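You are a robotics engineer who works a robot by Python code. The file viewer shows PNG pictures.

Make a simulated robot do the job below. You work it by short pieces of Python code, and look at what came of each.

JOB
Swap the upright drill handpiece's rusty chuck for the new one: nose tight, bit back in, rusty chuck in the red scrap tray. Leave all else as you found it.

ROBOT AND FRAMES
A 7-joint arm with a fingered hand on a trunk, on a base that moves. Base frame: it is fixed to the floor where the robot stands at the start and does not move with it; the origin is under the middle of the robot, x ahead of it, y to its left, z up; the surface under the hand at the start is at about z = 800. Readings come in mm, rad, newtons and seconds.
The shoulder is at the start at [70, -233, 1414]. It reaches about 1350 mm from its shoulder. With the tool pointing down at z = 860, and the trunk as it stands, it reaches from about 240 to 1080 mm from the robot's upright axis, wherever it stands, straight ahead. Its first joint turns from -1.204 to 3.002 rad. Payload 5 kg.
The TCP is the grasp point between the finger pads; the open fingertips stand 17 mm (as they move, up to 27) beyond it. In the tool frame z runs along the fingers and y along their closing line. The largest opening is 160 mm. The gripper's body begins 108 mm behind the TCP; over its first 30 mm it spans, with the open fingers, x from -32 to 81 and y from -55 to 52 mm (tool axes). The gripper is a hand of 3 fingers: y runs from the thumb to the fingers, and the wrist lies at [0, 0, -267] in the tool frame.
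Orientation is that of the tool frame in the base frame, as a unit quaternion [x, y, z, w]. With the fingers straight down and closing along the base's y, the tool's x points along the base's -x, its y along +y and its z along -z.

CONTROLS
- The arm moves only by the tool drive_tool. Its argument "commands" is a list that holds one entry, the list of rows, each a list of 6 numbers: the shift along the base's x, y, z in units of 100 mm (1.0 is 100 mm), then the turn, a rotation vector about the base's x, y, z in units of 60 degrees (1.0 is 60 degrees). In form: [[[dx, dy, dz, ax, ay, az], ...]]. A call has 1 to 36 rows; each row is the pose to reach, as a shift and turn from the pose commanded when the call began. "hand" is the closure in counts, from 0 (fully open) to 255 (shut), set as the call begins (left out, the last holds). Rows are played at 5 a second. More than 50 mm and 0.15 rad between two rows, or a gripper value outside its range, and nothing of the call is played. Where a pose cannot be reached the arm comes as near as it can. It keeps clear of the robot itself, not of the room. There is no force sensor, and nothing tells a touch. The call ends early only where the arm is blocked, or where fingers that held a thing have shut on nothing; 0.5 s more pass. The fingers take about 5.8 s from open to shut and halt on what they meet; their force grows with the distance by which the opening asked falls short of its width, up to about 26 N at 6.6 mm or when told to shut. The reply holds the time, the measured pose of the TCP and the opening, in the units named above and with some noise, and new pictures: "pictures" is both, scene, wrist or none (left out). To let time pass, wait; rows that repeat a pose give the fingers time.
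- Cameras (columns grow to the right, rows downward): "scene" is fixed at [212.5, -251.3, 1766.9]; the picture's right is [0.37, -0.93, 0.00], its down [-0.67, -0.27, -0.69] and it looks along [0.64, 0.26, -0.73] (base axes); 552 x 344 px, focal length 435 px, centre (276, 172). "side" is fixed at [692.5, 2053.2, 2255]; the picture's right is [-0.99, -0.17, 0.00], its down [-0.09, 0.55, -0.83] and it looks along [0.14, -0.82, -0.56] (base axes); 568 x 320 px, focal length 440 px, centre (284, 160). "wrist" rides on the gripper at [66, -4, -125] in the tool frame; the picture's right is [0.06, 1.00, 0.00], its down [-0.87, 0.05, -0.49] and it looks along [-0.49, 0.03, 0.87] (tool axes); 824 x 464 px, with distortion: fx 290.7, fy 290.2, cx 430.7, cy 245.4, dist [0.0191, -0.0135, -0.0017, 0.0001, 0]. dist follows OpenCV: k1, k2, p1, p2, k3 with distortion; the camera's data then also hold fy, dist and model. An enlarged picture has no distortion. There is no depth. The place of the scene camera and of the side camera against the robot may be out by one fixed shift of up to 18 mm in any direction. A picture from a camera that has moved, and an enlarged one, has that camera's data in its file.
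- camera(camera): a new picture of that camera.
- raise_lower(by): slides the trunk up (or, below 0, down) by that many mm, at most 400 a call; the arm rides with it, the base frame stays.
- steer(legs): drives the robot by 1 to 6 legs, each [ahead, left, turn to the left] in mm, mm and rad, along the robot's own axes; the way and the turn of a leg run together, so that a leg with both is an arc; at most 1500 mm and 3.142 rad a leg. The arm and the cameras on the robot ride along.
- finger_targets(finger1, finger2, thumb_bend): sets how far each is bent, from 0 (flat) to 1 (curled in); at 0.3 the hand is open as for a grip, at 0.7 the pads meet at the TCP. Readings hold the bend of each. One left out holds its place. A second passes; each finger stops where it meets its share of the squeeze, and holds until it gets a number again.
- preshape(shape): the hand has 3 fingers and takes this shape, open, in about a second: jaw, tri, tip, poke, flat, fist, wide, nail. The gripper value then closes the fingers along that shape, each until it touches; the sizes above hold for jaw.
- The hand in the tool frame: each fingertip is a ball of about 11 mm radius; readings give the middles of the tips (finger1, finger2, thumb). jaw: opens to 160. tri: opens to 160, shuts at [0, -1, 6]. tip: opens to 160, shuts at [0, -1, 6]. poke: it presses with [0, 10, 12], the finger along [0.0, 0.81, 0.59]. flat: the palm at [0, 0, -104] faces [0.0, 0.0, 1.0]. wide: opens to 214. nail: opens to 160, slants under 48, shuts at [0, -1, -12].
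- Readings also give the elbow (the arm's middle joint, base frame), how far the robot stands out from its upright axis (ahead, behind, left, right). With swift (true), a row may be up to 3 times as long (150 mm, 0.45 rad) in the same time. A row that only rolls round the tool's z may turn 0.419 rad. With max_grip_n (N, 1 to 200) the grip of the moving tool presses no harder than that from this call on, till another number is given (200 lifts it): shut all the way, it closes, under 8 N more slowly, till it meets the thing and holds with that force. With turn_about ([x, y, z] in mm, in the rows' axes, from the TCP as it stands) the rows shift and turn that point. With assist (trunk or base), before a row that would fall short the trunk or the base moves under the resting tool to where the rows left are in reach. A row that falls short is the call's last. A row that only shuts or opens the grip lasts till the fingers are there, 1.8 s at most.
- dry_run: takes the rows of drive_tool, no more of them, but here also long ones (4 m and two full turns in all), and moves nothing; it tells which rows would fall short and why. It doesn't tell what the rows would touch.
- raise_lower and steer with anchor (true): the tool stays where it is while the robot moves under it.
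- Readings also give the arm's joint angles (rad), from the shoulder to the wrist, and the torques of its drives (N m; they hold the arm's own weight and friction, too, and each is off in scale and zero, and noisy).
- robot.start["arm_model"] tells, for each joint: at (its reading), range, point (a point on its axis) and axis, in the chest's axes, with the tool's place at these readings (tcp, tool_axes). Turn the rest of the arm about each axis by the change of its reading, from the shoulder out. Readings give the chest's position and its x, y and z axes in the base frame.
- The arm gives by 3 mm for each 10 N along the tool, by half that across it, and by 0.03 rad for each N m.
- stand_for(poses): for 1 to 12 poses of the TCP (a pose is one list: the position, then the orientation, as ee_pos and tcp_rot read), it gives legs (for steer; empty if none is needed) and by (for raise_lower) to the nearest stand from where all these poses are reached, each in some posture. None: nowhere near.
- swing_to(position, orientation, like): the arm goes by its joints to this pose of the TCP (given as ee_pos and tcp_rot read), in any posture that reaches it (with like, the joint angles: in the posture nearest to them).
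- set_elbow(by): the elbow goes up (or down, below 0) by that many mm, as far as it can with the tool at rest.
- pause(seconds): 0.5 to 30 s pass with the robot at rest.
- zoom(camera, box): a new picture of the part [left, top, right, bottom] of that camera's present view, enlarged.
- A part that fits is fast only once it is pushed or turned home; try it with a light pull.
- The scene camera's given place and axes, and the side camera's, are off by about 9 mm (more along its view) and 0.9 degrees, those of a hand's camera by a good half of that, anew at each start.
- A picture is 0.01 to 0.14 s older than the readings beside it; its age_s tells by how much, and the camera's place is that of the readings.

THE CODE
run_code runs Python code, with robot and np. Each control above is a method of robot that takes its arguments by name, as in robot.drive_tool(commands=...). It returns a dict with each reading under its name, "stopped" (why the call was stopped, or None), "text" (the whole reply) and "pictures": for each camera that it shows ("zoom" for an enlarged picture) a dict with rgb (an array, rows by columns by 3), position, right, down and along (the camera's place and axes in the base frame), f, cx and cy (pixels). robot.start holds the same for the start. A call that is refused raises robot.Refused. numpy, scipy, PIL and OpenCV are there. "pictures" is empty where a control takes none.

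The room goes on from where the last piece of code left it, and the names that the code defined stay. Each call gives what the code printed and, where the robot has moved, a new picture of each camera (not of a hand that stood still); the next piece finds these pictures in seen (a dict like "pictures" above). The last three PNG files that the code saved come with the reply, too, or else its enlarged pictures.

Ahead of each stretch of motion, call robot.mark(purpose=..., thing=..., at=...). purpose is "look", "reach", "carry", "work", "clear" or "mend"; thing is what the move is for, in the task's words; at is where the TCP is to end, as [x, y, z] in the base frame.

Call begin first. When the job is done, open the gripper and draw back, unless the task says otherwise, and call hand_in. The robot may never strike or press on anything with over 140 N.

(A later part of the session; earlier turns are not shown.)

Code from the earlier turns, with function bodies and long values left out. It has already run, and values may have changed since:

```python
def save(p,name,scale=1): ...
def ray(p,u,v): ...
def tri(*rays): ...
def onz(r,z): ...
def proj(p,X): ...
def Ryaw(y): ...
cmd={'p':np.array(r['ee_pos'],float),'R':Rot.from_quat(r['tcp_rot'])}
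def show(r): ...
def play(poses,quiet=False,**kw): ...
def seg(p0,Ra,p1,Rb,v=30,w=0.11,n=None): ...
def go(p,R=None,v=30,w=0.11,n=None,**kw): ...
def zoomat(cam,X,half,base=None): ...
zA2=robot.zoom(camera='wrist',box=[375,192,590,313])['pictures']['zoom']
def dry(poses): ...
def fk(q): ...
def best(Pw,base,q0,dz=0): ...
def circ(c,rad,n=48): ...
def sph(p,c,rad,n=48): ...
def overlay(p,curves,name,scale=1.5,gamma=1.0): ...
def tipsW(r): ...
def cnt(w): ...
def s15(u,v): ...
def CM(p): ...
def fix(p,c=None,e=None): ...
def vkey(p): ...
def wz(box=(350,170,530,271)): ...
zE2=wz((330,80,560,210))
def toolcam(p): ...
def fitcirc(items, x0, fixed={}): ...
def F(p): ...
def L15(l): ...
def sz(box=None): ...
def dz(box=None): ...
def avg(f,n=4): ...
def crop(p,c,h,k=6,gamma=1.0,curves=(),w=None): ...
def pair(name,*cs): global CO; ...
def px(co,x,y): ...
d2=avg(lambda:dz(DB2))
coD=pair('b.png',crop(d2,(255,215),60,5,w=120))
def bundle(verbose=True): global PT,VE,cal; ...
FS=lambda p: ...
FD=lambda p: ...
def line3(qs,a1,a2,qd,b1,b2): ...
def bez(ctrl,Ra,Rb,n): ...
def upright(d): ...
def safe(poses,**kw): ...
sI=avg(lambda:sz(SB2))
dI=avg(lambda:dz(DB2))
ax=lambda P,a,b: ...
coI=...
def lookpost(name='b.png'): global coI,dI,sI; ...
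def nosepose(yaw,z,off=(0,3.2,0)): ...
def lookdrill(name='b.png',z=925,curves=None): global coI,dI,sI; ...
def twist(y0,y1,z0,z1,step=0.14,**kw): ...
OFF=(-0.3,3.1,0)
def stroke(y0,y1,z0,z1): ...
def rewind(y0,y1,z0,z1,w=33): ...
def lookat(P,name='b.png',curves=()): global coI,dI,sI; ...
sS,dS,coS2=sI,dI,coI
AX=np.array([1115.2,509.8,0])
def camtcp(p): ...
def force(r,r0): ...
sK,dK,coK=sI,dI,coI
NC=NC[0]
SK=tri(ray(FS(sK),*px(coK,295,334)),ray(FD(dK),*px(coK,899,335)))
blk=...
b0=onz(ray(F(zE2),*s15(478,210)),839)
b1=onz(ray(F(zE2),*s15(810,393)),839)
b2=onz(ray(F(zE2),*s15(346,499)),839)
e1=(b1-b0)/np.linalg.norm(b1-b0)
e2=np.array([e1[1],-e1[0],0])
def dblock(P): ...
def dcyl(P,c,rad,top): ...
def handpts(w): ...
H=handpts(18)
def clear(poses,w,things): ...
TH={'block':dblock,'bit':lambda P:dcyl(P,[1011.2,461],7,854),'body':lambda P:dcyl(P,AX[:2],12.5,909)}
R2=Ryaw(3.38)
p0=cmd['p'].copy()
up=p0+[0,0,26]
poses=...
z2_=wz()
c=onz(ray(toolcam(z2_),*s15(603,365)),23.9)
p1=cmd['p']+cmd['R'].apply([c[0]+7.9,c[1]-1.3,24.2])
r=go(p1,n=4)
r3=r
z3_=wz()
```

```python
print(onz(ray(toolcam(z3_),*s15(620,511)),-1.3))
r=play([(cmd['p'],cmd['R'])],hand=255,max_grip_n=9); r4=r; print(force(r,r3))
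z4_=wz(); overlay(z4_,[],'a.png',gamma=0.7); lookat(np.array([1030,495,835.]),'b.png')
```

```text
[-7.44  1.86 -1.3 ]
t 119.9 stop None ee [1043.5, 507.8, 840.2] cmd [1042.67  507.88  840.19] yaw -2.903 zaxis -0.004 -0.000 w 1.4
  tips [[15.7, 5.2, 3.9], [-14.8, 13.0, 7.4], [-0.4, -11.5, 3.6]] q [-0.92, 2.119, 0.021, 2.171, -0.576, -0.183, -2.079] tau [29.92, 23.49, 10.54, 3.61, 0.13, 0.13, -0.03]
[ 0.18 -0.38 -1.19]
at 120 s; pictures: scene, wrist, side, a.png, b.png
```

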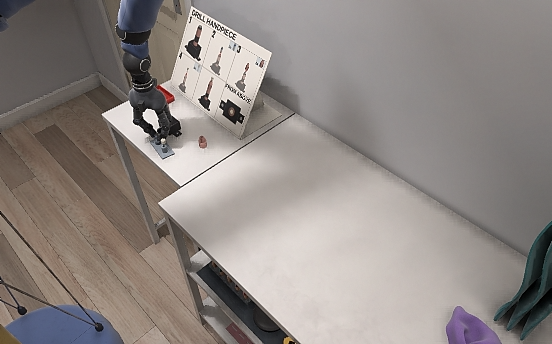

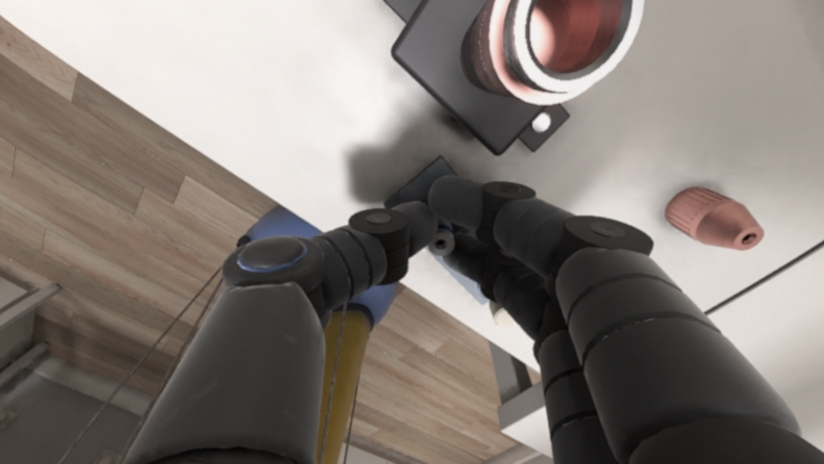

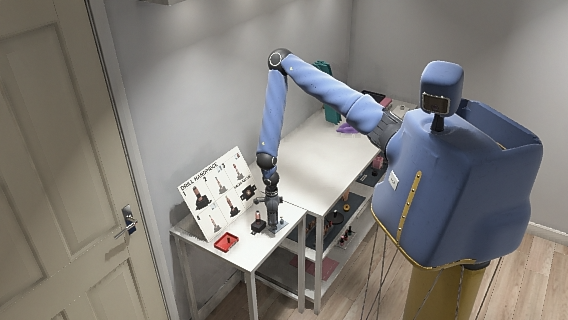

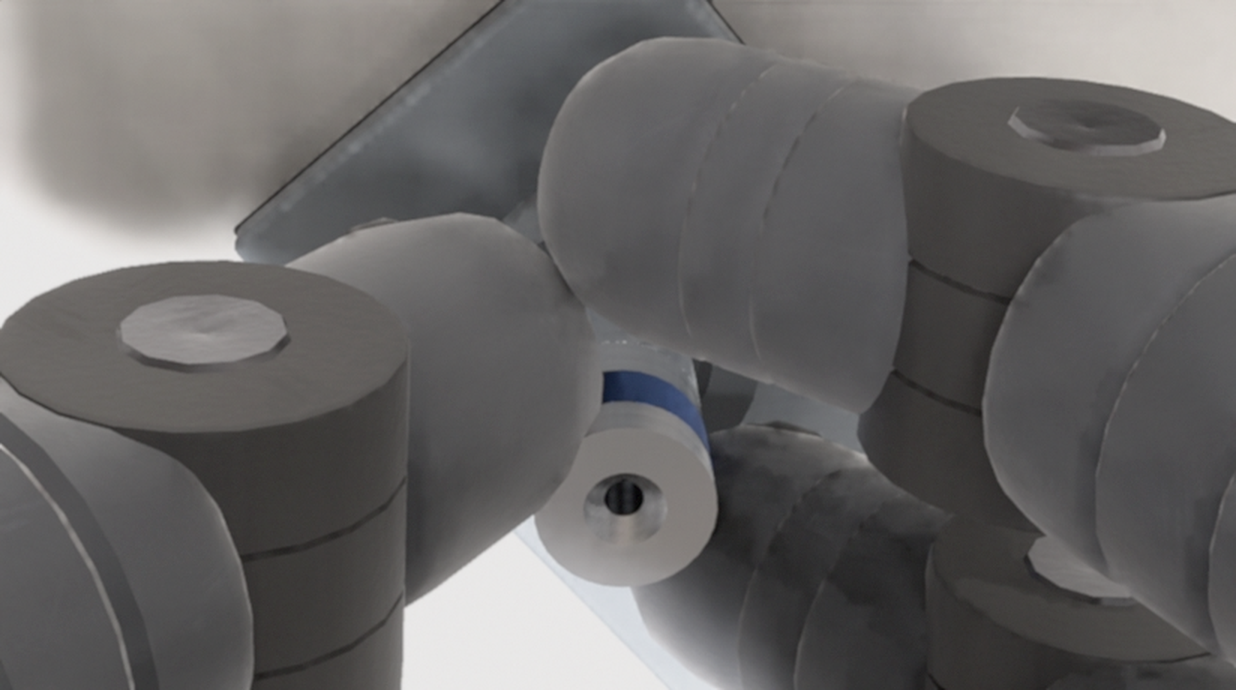

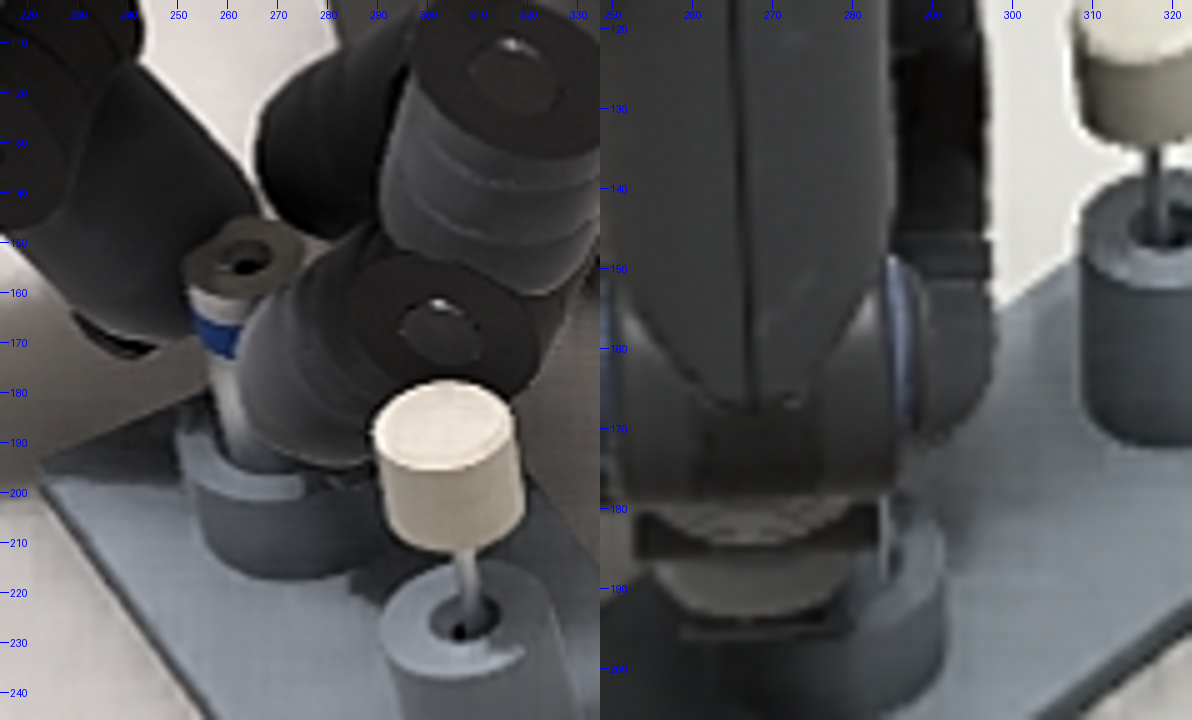

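```python
ct=onz(ray(toolcam(z4_),*s15(626,509)),-1.3); print(ct)
R3=Ryaw(3.9); p1=np.array([1115.25,509.85,951.5])-R3.apply([ct[0]-0.1,ct[1]+0.2,0])+[-0.5,0,0]
robot.mark(purpose='carry',thing='new chuck',at=[float(p1[0]),float(p1[1]),924])
p0=cmd['p'].copy(); up=p0+[0,0,32]
poses=[(p0+[0,0,h],cmd['R']) for h in (3,9,18,32)]+bez([up,up+[0,0,70],up+[0,0,105],p1+[-15,0,22],p1],cmd['R'],R3,12)
m=clear(poses,5,TH); mb=min(dcyl(np.array([p+R.apply([-7.5,2.3,z]) for z in (15,25,36)]),AX[:2],12.5+6.5,909).min() for p,R in poses); print(m,mb)
assert m['body']>8 and mb>5
r=safe(poses); r5=r
z5_=wz(); overlay(z5_,[],'a.png',gamma=0.7); lookdrill(z=922,curves=[ax(np.array([1115.25,509.85,908.6]),0,40)]); print(camtcp(z5_))
```

```text
[-7.25  2.27 -1.3 ]
{'block': 7.2, 'bit': 6.4, 'body': 25.2} 6.5
t 123.6 stop None ee [1119.5, 517.9, 952.6] cmd [1118.39  516.7   951.5 ] yaw -2.390 zaxis -0.007 0.002 w 0.3
  tips [[15.7, 5.2, 3.9], [-14.7, 13.3, 7.3], [0.3, -12.3, 5.4]] q [-0.661, 2.218, -0.058, 2.128, -0.637, 0.061, -2.576] tau [30.88, 29.0, 10.69, -0.59, -0.2, 0.05, -0.02]
[1118.18  518.29  952.81]
at 124 s; pictures: scene, wrist, side, a.png, b.png
```

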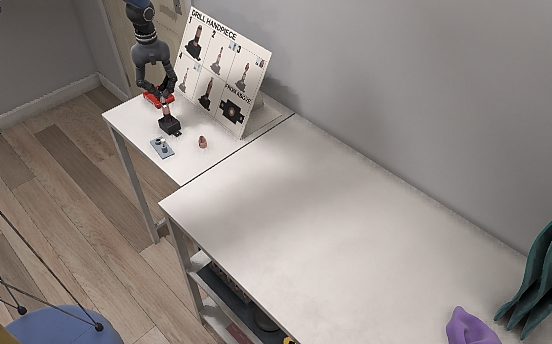

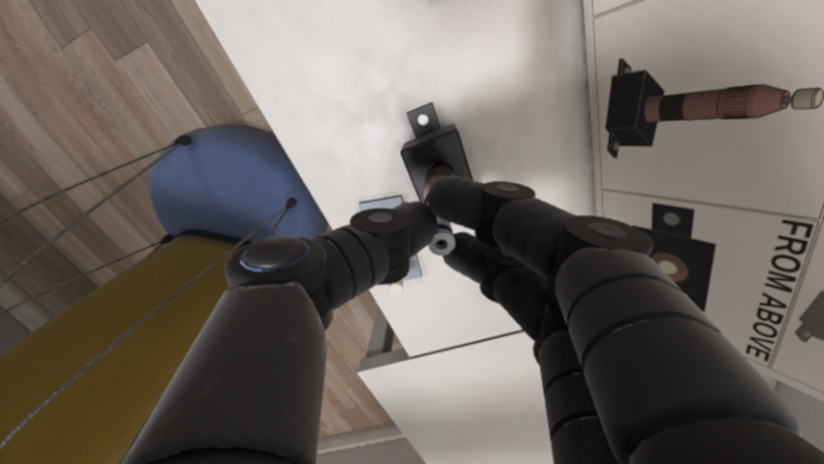

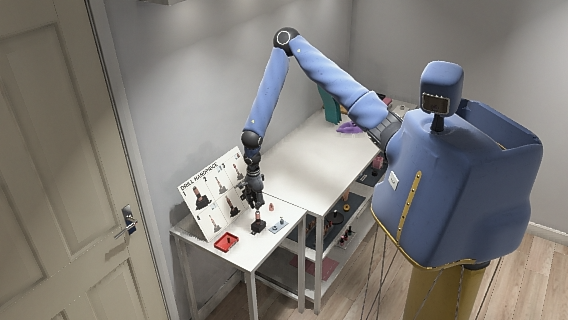

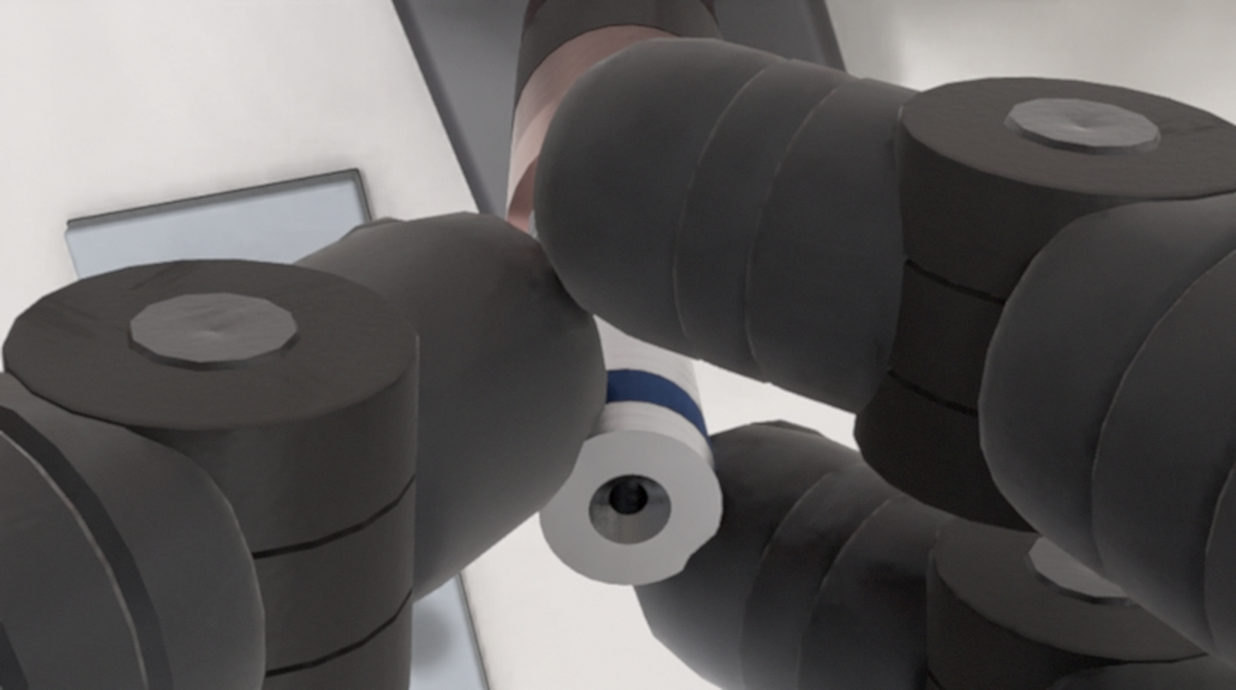

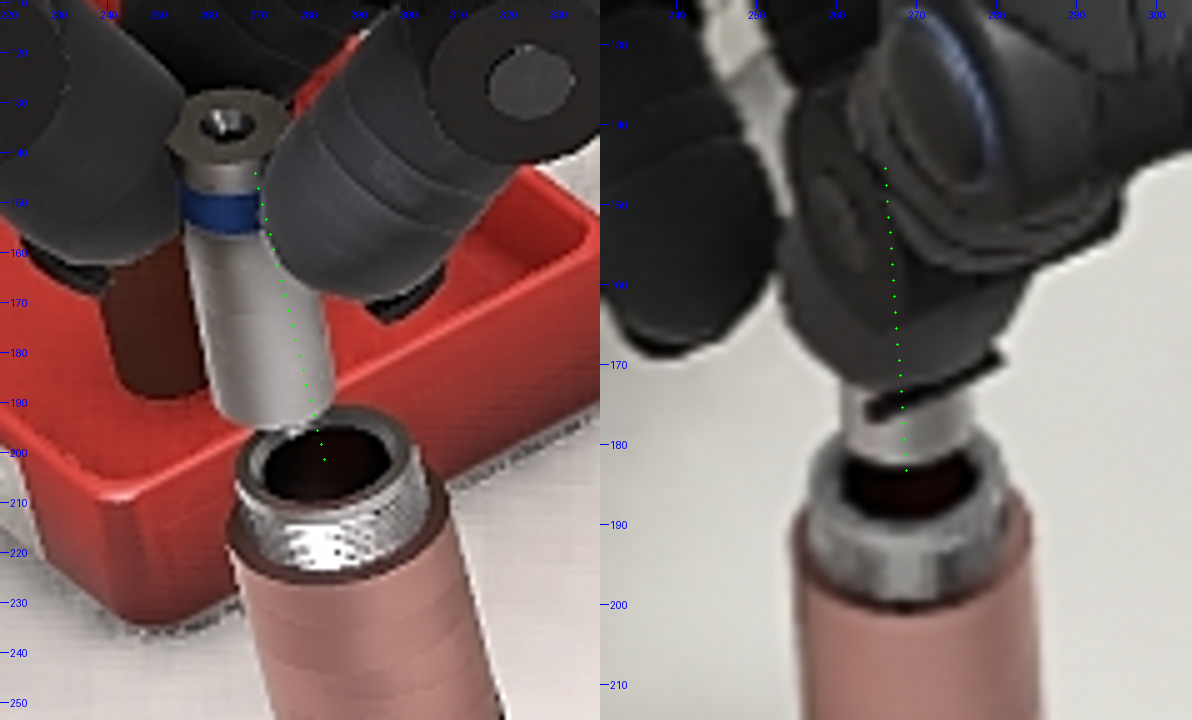

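```python
bt=fitcirc([(FS(sI),[px(coI,*a) for a in [(213,405),(225,421),(260,430),(300,424),(325,410),(335,392)]]),(FD(dI),[px(coI,*a) for a in [(843,432),(860,455),(905,466),(950,455),(972,428)]])],[1115,510,917,6.4]); print(bt)
tp=tri(ray(FS(sI),*px(coI,228,125)),ray(fix(z5_),*s15(630,509))); print(tp)
ct=onz(ray(toolcam(z5_),*s15(630,509)),-1.3); print(ct,np.array([1118.9,517.9,952.5])+cmd['R'].apply(ct))
print(fitcirc([(toolcam(z5_),L15([(515,105),(540,62),(580,33),(625,25),(670,32)]))],[0,0,80,12],{2:952.5-872.5,3:11.9}))
print('band top z',fitcirc([(F(zE2),L15([(502,478),(530,444),(578,429),(625,443),(655,475)])),(F(zA2),[(385,213),(398,194),(422,185),(448,189),(464,207)])],[1113,509,880,12.5]))
```

```text
(array([1113.82,  513.12,  917.57,    6.5 ]), 0.11294966963645275)
(array([1114.29,  511.04,  953.12]), [0.0008647553393333359, 0.00086475533955101])
[-7.24  2.56 -1.3 ] [1115.4   511.06  953.8 ]
(array([-7.51,  4.36, 80.  , 11.9 ]), 0.07538540406871352)
band top z (array([1115.09,  509.7 ,  872.3 ,   11.87]), 0.07670580764688814)
at 124 s; pictures: none, as the robot has not moved
```

```python
footT=cmd['R'].inv().apply(bt[0][:3]-cmd['p'])
R4=upright([0.02,-0.057,1])*cmd['R']
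SKC=np.array([1115.25,509.85,908.6])
r=go(SKC+[0,0,2.0]-R4.apply(footT),R4,n=3); r6=r
z6_=wz(); overlay(z6_,[],'a.png',gamma=0.7); lookdrill(z=922,curves=[ax(SKC,0,40)])
```

```text
t 124.4 stop None ee [1118.9, 515.4, 944.8] cmd [1119.14  515.36  944.36] yaw -2.382 zaxis 0.015 -0.059 w 0.3
  tips [[15.7, 5.2, 3.9], [-14.7, 13.3, 7.3], [0.3, -12.3, 5.4]] q [-0.716, 2.26, -0.028, 2.133, -0.656, 0.017, -2.541] tau [33.24, 26.05, 10.41, -0.63, -0.31, 0.06, -0.05]
at 124 s; pictures: scene, wrist, side, a.png, b.png
```

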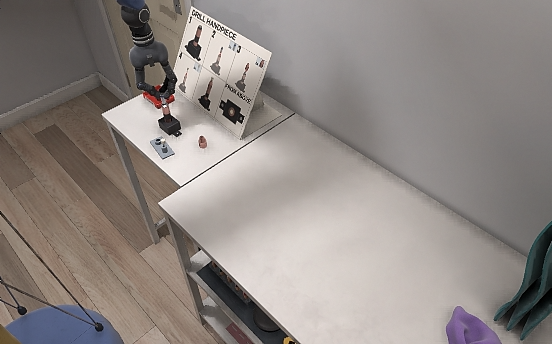

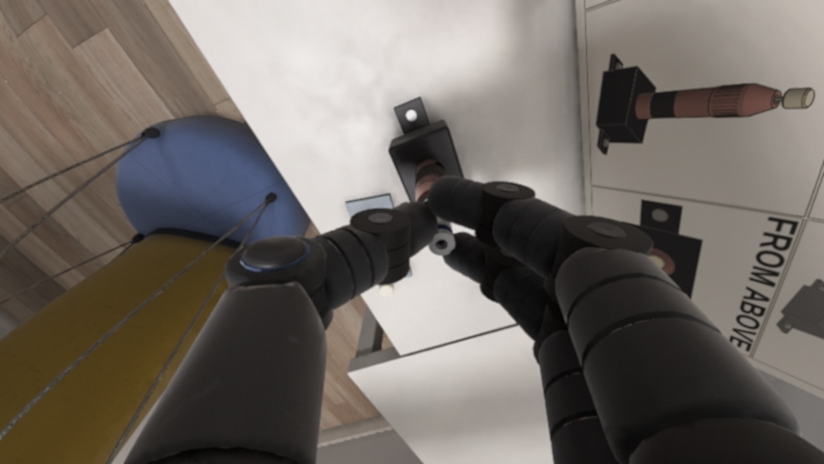

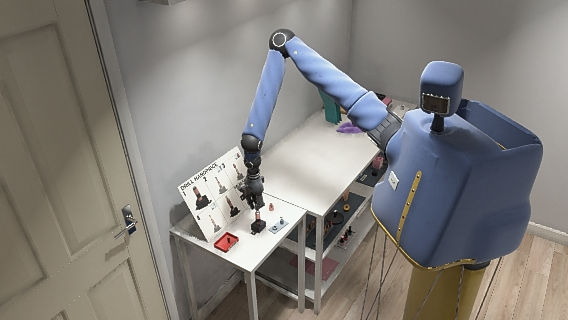

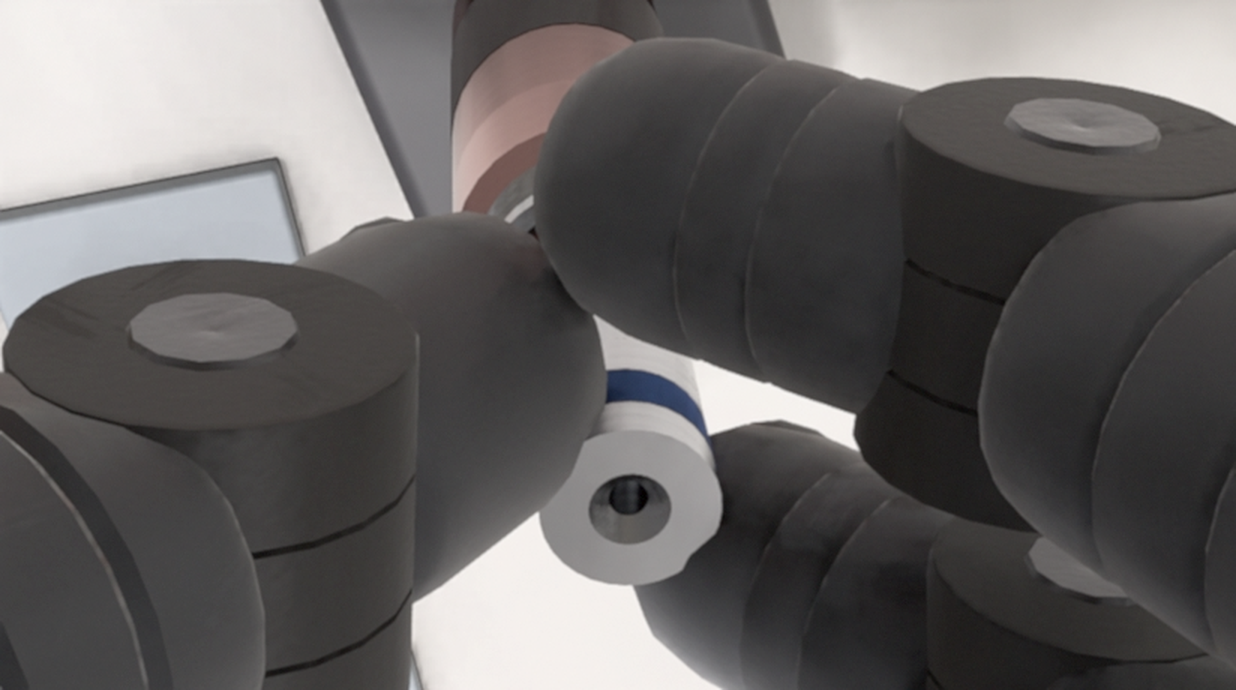

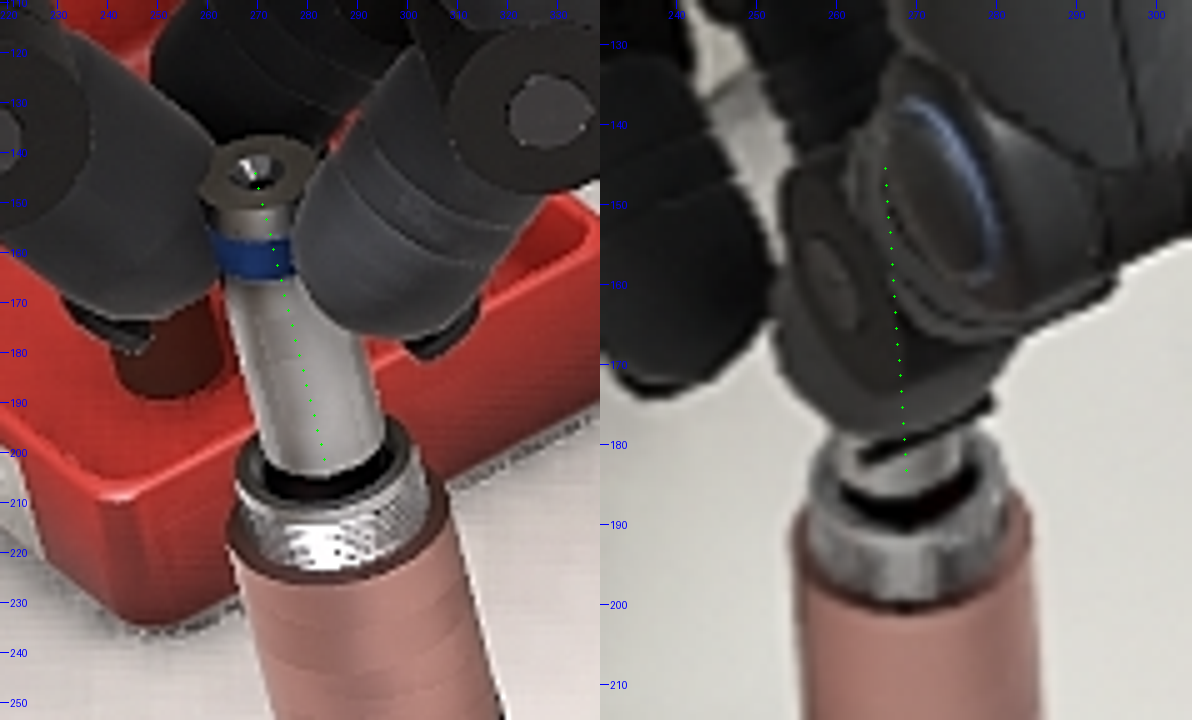

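```python
p0=cmd['p']+[-0.7,-0.55,0]
r=play([(p0-[0,0,h],cmd['R']) for h in (1,4,8,13,18,21,22.3)]); r7=r; print(force(r,r6))
z7_=wz(); overlay(z7_,[],'a.png',gamma=0.7); lookdrill(z=915,curves=[circ([1115.3,509.9,924.5],6.5,24)])
```

```text
t 126.1 stop None ee [1118.0, 515.1, 923.0] cmd [1118.44  514.81  922.06] yaw -2.383 zaxis 0.013 -0.059 w 0.6
  tips [[15.7, 5.2, 3.9], [-14.6, 12.7, 6.9], [0.3, -12.3, 5.4]] q [-0.766, 2.251, -0.014, 2.117, -0.637, -0.009, -2.546] tau [32.99, 25.07, 8.97, 0.08, -0.65, 0.06, -0.06]
[-0.88  0.45  1.72]
at 126 s; pictures: scene, wrist, side, a.png, b.png
```

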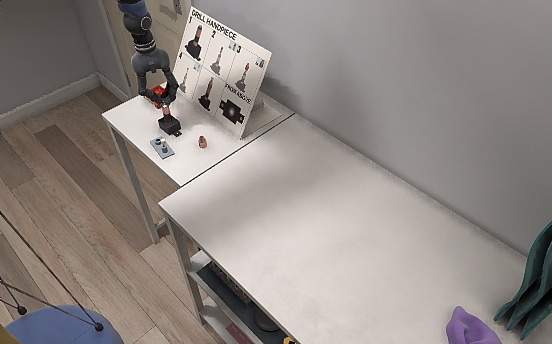

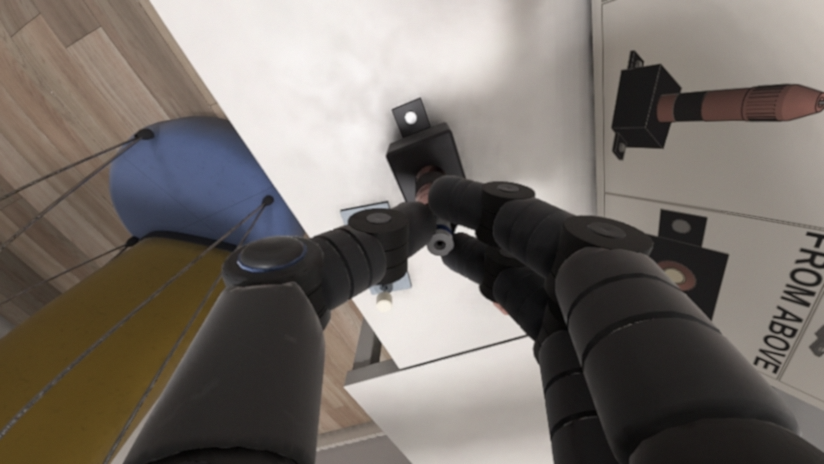

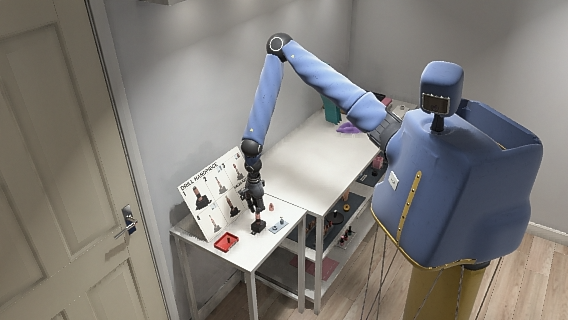

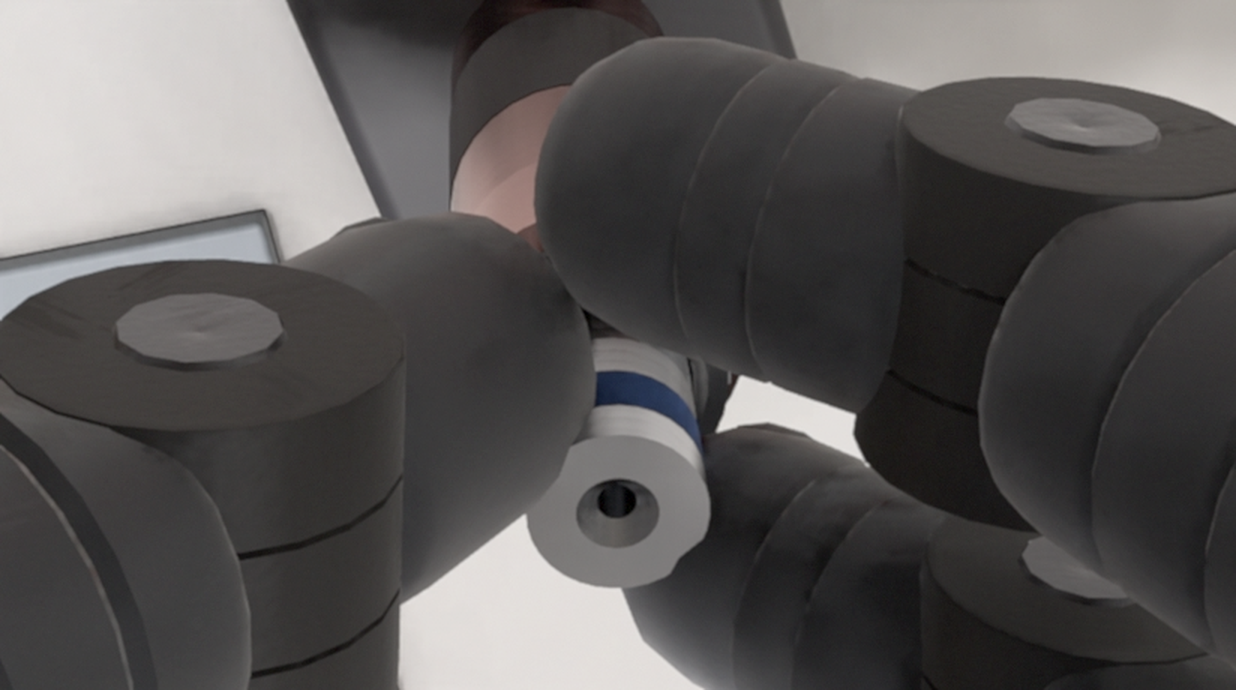

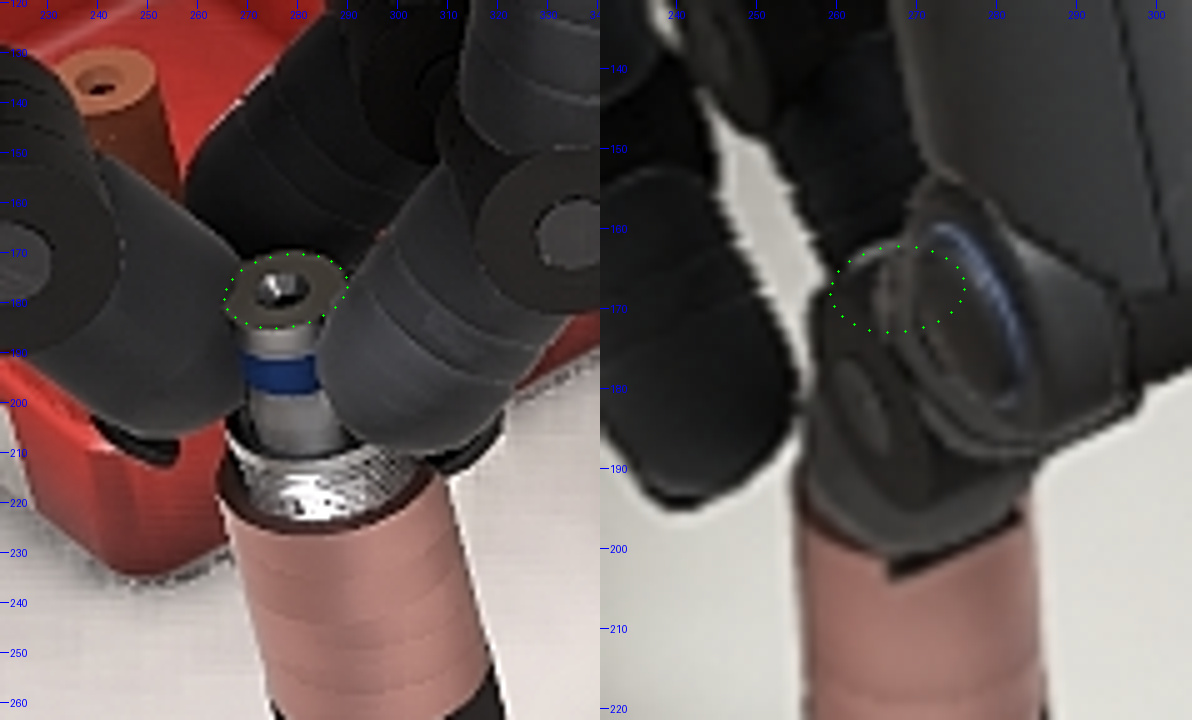

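```python
robot.mark(purpose='work',thing='new chuck',at=[float(x) for x in cmd['p']-[0,0,1.8]])
r=go(cmd['p']-[0,0,1.8],n=1); print(force(r,r6))
robot.mark(purpose='clear',thing='new chuck',at=[1118,514,955])
r=play([(cmd['p'],cmd['R'])],hand=cnt(36),quiet=True)
lookdrill('c.png',z=915,curves=[circ([1115.3,509.9,924.5],6.5,24)])
NS=tri(ray(FS(sS),*px(coS2,293,213)),ray(FD(dS),*px(coS2,879,201))); print(NS); NS=NS[0]
R5=Ryaw(3.9); p1=np.array([NS[0],NS[1],820.0])-R5.apply([-0.2,3.0,0])+[0.3,0.3,0]
robot.mark(purpose='reach',thing='nose',at=[float(x) for x in p1])
p0=cmd['p'].copy(); up=p0+[0,0,30]
poses=[(p0+[0,0,h],cmd['R']) for h in (4,15,30)]+bez([up,up+[0,0,25],[1085,390,985],p1+[0,0,110],p1+[0,0,42]],cmd['R'],R5,10)+[(p1+[0,0,h],R5) for h in (30,17,6,0)]
TH['body']=lambda P:dcyl(P,AX[:2],12.5,925)
m=clear(poses[2:],36,TH); print(m); assert min(m.values())>8
r=safe(poses); r8=r
z8_=wz((350,180,530,281)); save(z8_,'a.png',1.5); print(camtcp(z8_))
```

```text
t 126.8 stop None ee [1118.7, 515.0, 923.8] cmd [1118.44  514.81  920.26] yaw -2.383 zaxis 0.013 -0.059 w 0.5
  tips [[15.1, 8.0, 5.0], [-14.6, 12.7, 6.9], [0.1, -12.5, 4.2]] q [-0.77, 2.253, -0.012, 2.115, -0.637, -0.009, -2.546] tau [30.93, 25.16, 9.26, -0.07, -0.25, 0.29, -0.05]
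[-0.33 -0.77  4.36]
(array([1081.32,  363.41,  840.8 ]), [0.07238197513950372, 0.07238197513931084])
{'block': 76.9, 'bit': 25.8, 'body': 14.0}
t 131.8 stop None ee [1080.9, 366.1, 820.9] cmd [1079.7   366.03  820.  ] yaw -2.384 zaxis -0.003 -0.008 w 35.9
  tips [[14.9, 28.1, 5.5], [-15.3, 29.3, 5.4], [0.7, -30.6, 5.0]] q [-0.661, 1.948, -0.279, 2.014, -0.574, -0.087, -2.899] tau [23.2, 35.61, 10.42, 1.78, -0.02, 0.12, -0.08]
[1082.4   368.05  820.37]
at 132 s; pictures: scene, wrist, side, c.png, a.png
```

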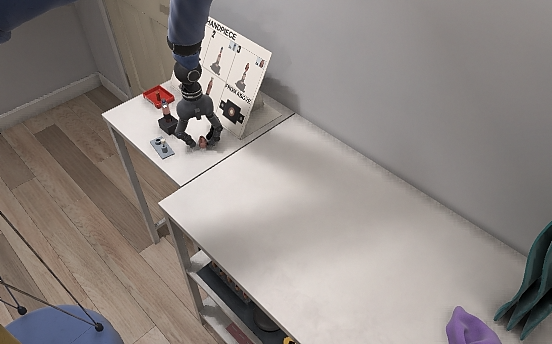

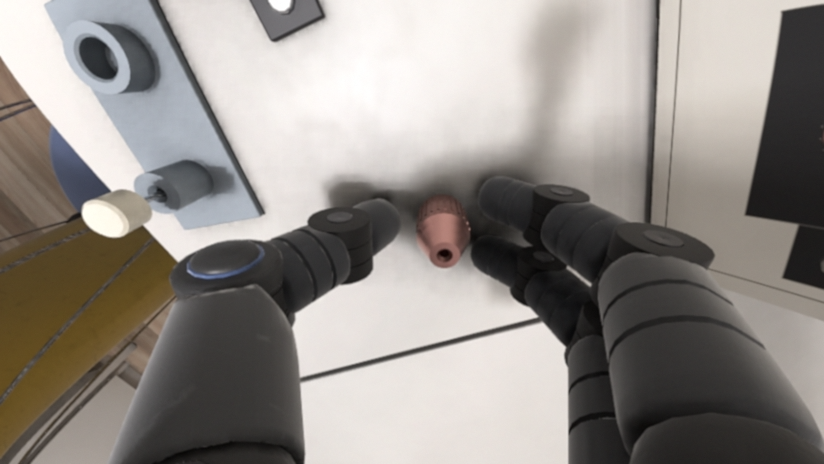

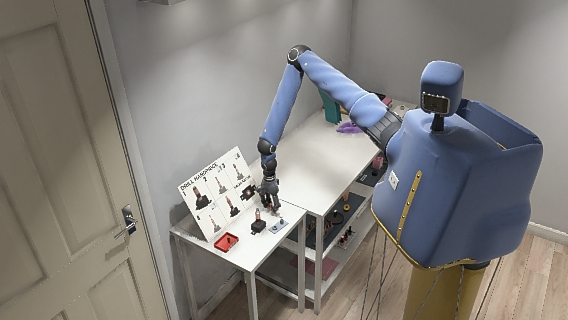

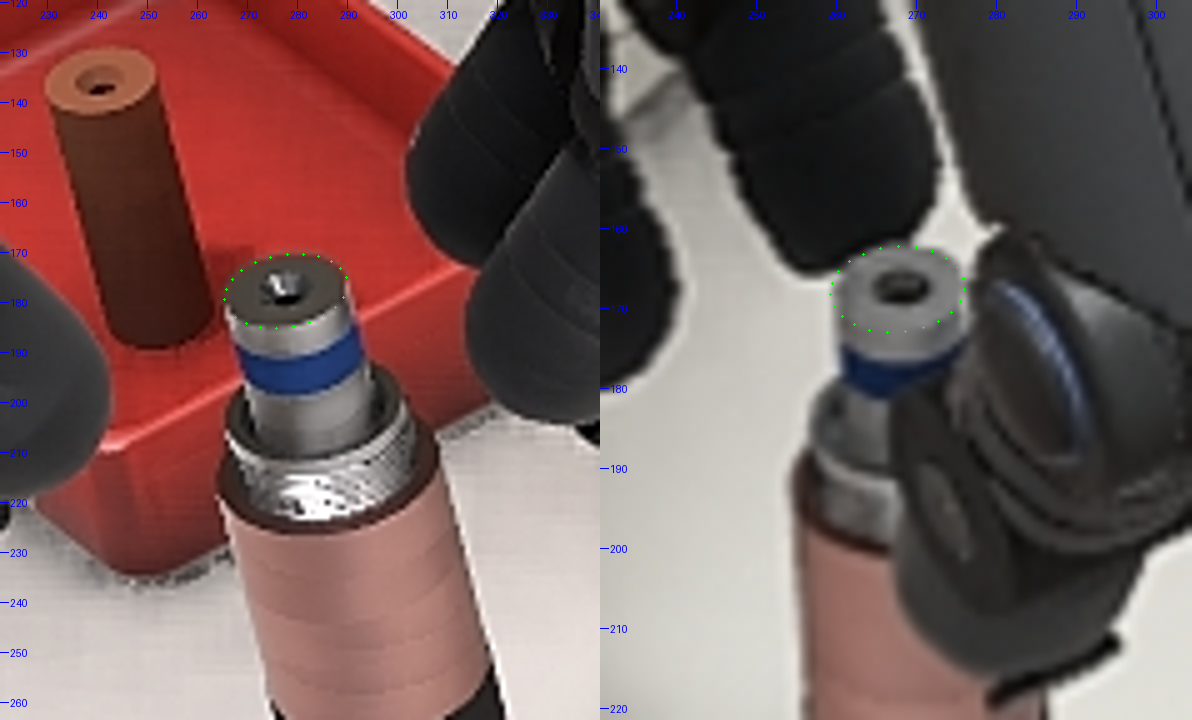

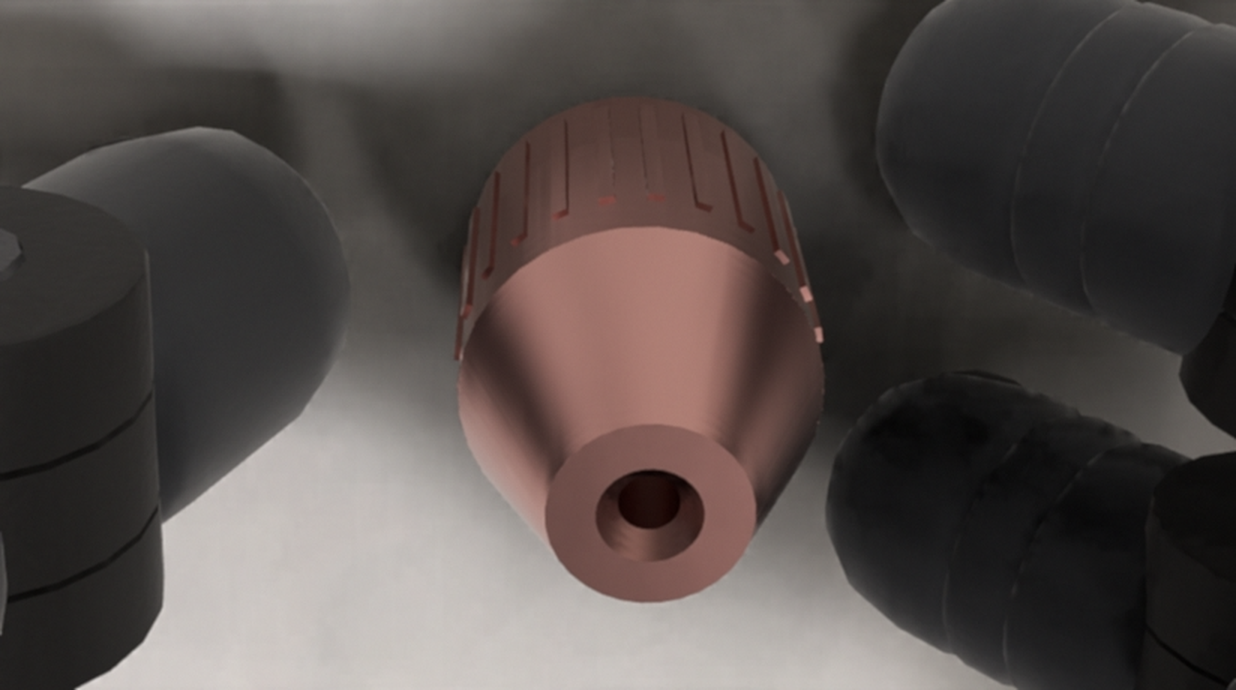

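```python
c=onz(ray(toolcam(z8_),*s15(650,516)),-20.2); print(c)
r=play([(cmd['p']+cmd['R'].apply([c[0]+0.6,c[1]-3.0,0]),cmd['R'])]*5,hand=255,max_grip_n=12); print(force(r,r8))
z9_=wz((350,180,530,281)); save(z9_,'c.png',1.5)
assert 9<r['grip_width']<18
p1,Rn=nosepose(4.05,950,OFF); p1=p1+[-0.4,-0.5,0]
robot.mark(purpose='carry',thing='nose',at=[float(p1[0]),float(p1[1]),923])
p0=cmd['p'].copy(); up=p0+[0,0,20]
poses=[(p0+[0,0,h],cmd['R']) for h in (2,8,20)]+bez([up,up+[0,0,100],[1085,390,985],p1+[0,-10,35],p1],cmd['R'],Rn,13)
mb=min(dcyl(np.array([p+R.apply([0,3,19.5])]),AX[:2],12.5+13,925).min() for p,R in poses); print(mb); assert mb>4
r=safe(poses); r9=r
z10=wz((350,180,530,281)); save(z10,'a.png',1.5); lookdrill(z=935,curves=[ax(SKC,0,66)])
```

```text
[ -1.8    2.81 -20.2 ]
t 133.3 stop None ee [1080.5, 366.2, 820.4] cmd [1078.7   365.34  820.  ] yaw -2.384 zaxis -0.001 -0.007 w 13.0
  tips [[15.4, 16.2, 6.1], [-15.1, 18.7, 7.5], [0.3, -18.1, 5.2]] q [-0.658, 1.948, -0.284, 2.014, -0.571, -0.087, -2.901] tau [22.59, 35.98, 10.1, 1.87, -0.22, 0.09, -0.01]
[-0.53  0.21 -0.17]
5.5
t 136.9 stop None ee [1113.8, 511.3, 950.5] cmd [1112.54  511.44  950.  ] yaw -2.239 zaxis -0.005 0.002 w 13.7
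  tips [[15.4, 16.2, 6.1], [-15.0, 19.0, 5.8], [0.3, -18.1, 5.2]] q [-0.654, 2.218, -0.079, 2.136, -0.625, 0.052, -2.73] tau [30.93, 28.91, 10.49, -0.46, -0.01, 0.08, -0.05]
at 137 s; pictures: scene, wrist, side, c.png, a.png, b.png
```

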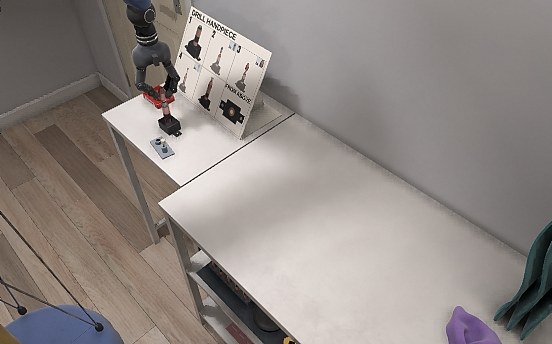

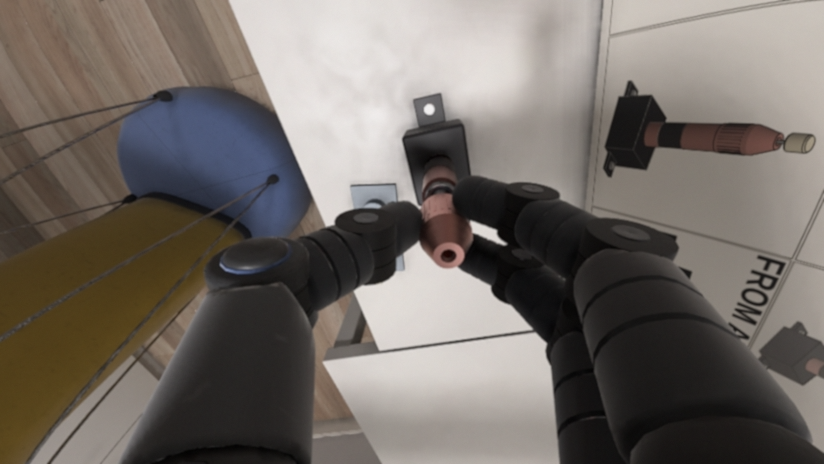

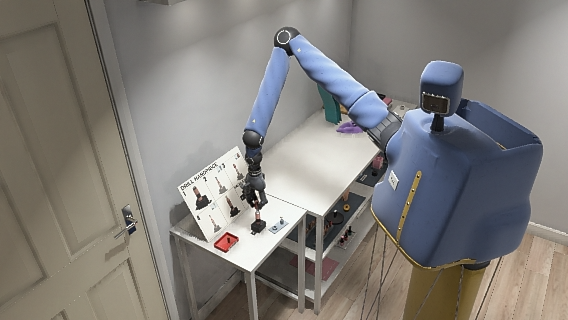

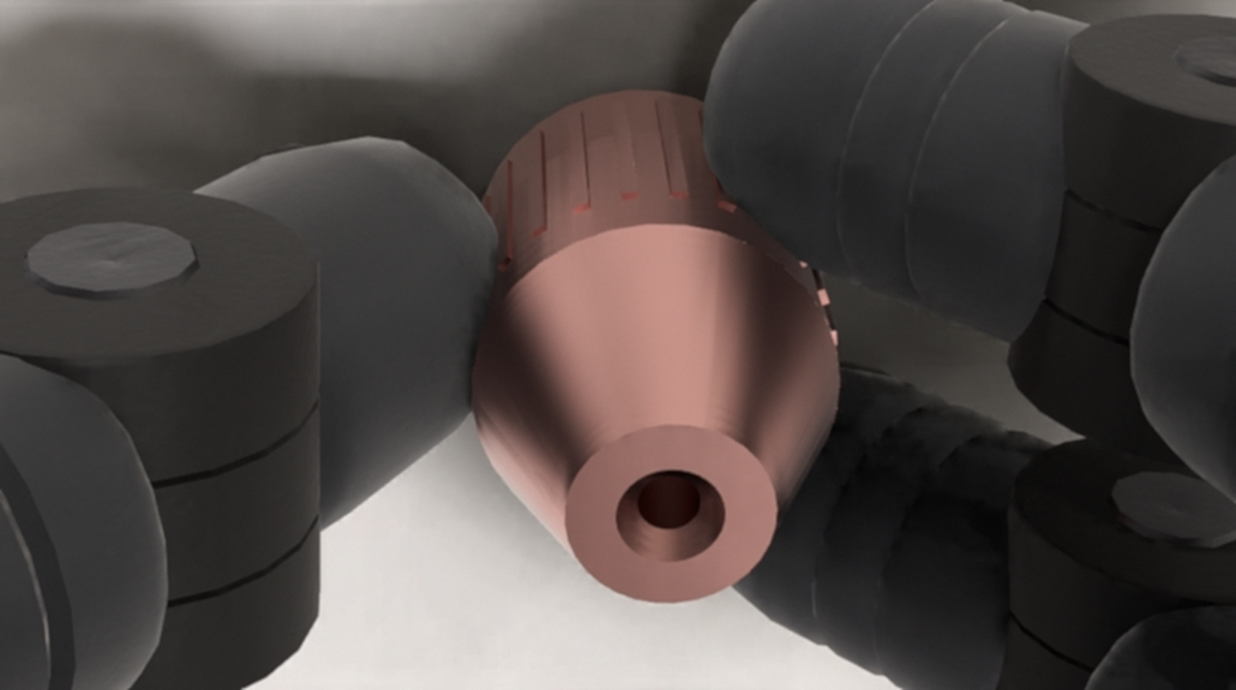

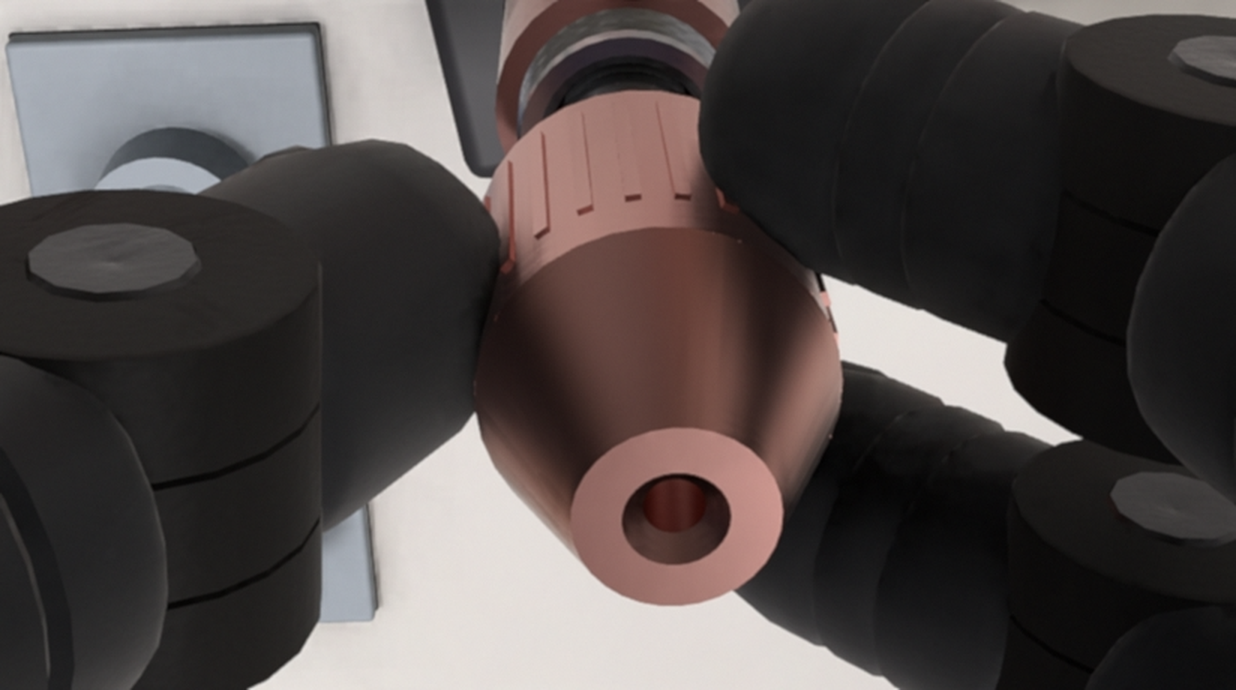

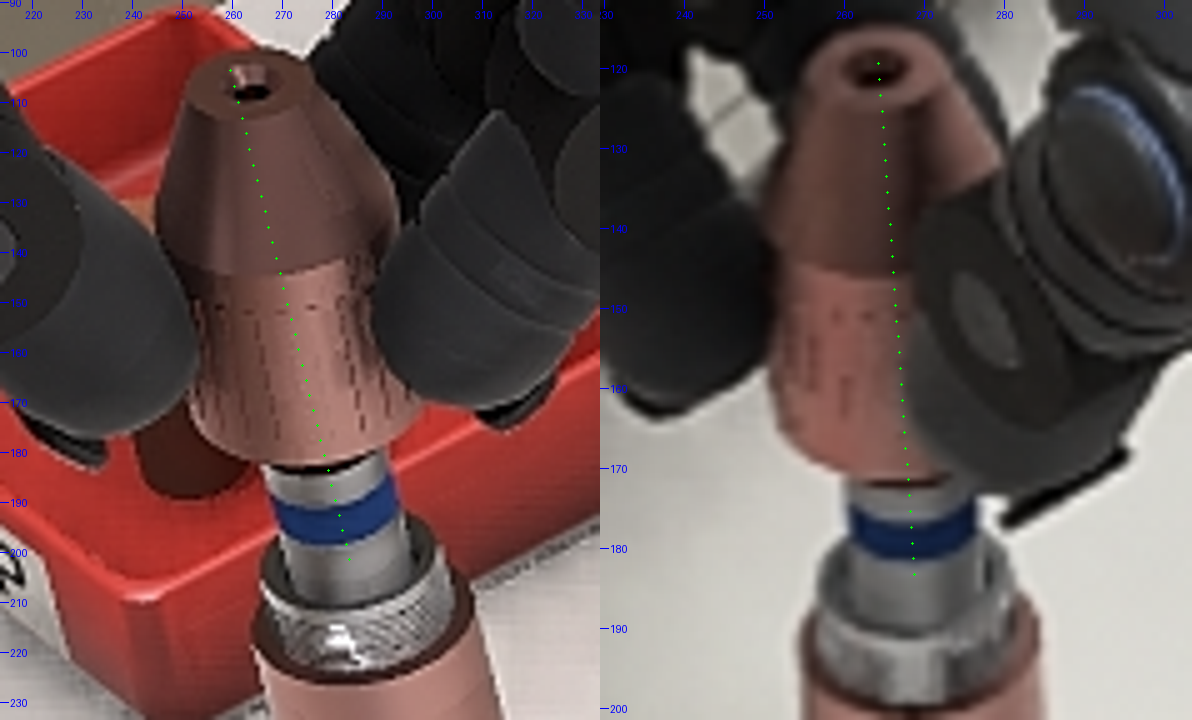

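```python
bt=fitcirc([(FS(sI),[px(coI,*a) for a in [(192,420),(210,445),(250,462),(300,466),(350,459),(395,438),(420,410)]]),(FD(dI),[px(coI,*a) for a in [(778,432),(805,462),(850,479),(900,482),(940,474)]])],[1115,510,931,12.5],{3:12.5}); print(bt)
tp=tri(ray(FS(sI),*px(coI,249,83)),ray(FD(dI),*px(coI,873,68))); print(tp)
dn=(tp[0]-bt[0][:3]); dn/=dn[2]; print(dn)
t1=onz(ray(toolcam(z10),*s15(676,519)),-20.2); b1_=fitcirc([(toolcam(z10),L15([(488,192),(505,155),(545,118),(585,97),(635,89),(695,97)]))],[0,3,19,12.5],{2:19.1,3:12.5})[0][:3]
t0=onz(ray(toolcam(z8_),*s15(650,516)),-20.2); b0_=fitcirc([(toolcam(z8_),L15([(470,215),(495,165),(535,125),(580,103),(635,96),(700,110),(750,145)]))],[0,3,19,12.5],{2:19.1,3:12.5})[0][:3]
print(t1,b1_,t0,b0_,cmd['R'].apply(t1-b1_)/39.3)
```

```text
(array([1115.38,  509.6 ,  930.52,   12.5 ]), 0.23516013114087433)
(array([1116.15,  508.52,  970.79]), [0.0749215724928007, 0.07492157249255274])
[ 0.02 -0.03  1.  ]
[ -1.92   4.43 -20.2 ] [-0.84  3.37 19.1 ] [ -1.8    2.81 -20.2 ] [-1.46  2.59 19.1 ] [ 0.   -0.04  1.  ]
at 137 s; pictures: none, as the robot has not moved
```

```python
footT=cmd['R'].inv().apply(bt[0][:3]-cmd['p'])
R6=upright([0.013,-0.03,1])*cmd['R']
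p1=np.array([1115.2,509.85,910.5])-R6.apply(footT)
r=play([(p1+[0,0,h],R6) for h in (17,10,4,0)]); r10=r
z10=wz((350,160,530,261)); save(z10,'a.png',1.5); lookdrill(z=922,curves=[circ([1115.2,509.85,910.5],12.5),circ([1115.2,509.85,950],6.5,24)])
```

```text
t 138.1 stop None ee [1112.8, 511.7, 930.7] cmd [1112.11  512.27  929.88] yaw -2.230 zaxis 0.006 -0.030 w 13.7
  tips [[15.4, 16.2, 6.1], [-15.0, 19.0, 5.8], [0.3, -18.1, 5.2]] q [-0.724, 2.236, -0.049, 2.131, -0.62, 0.005, -2.716] tau [32.73, 26.47, 10.38, 0.07, -0.12, 0.05, -0.09]
at 138 s; pictures: scene, wrist, side, a.png, b.png
```

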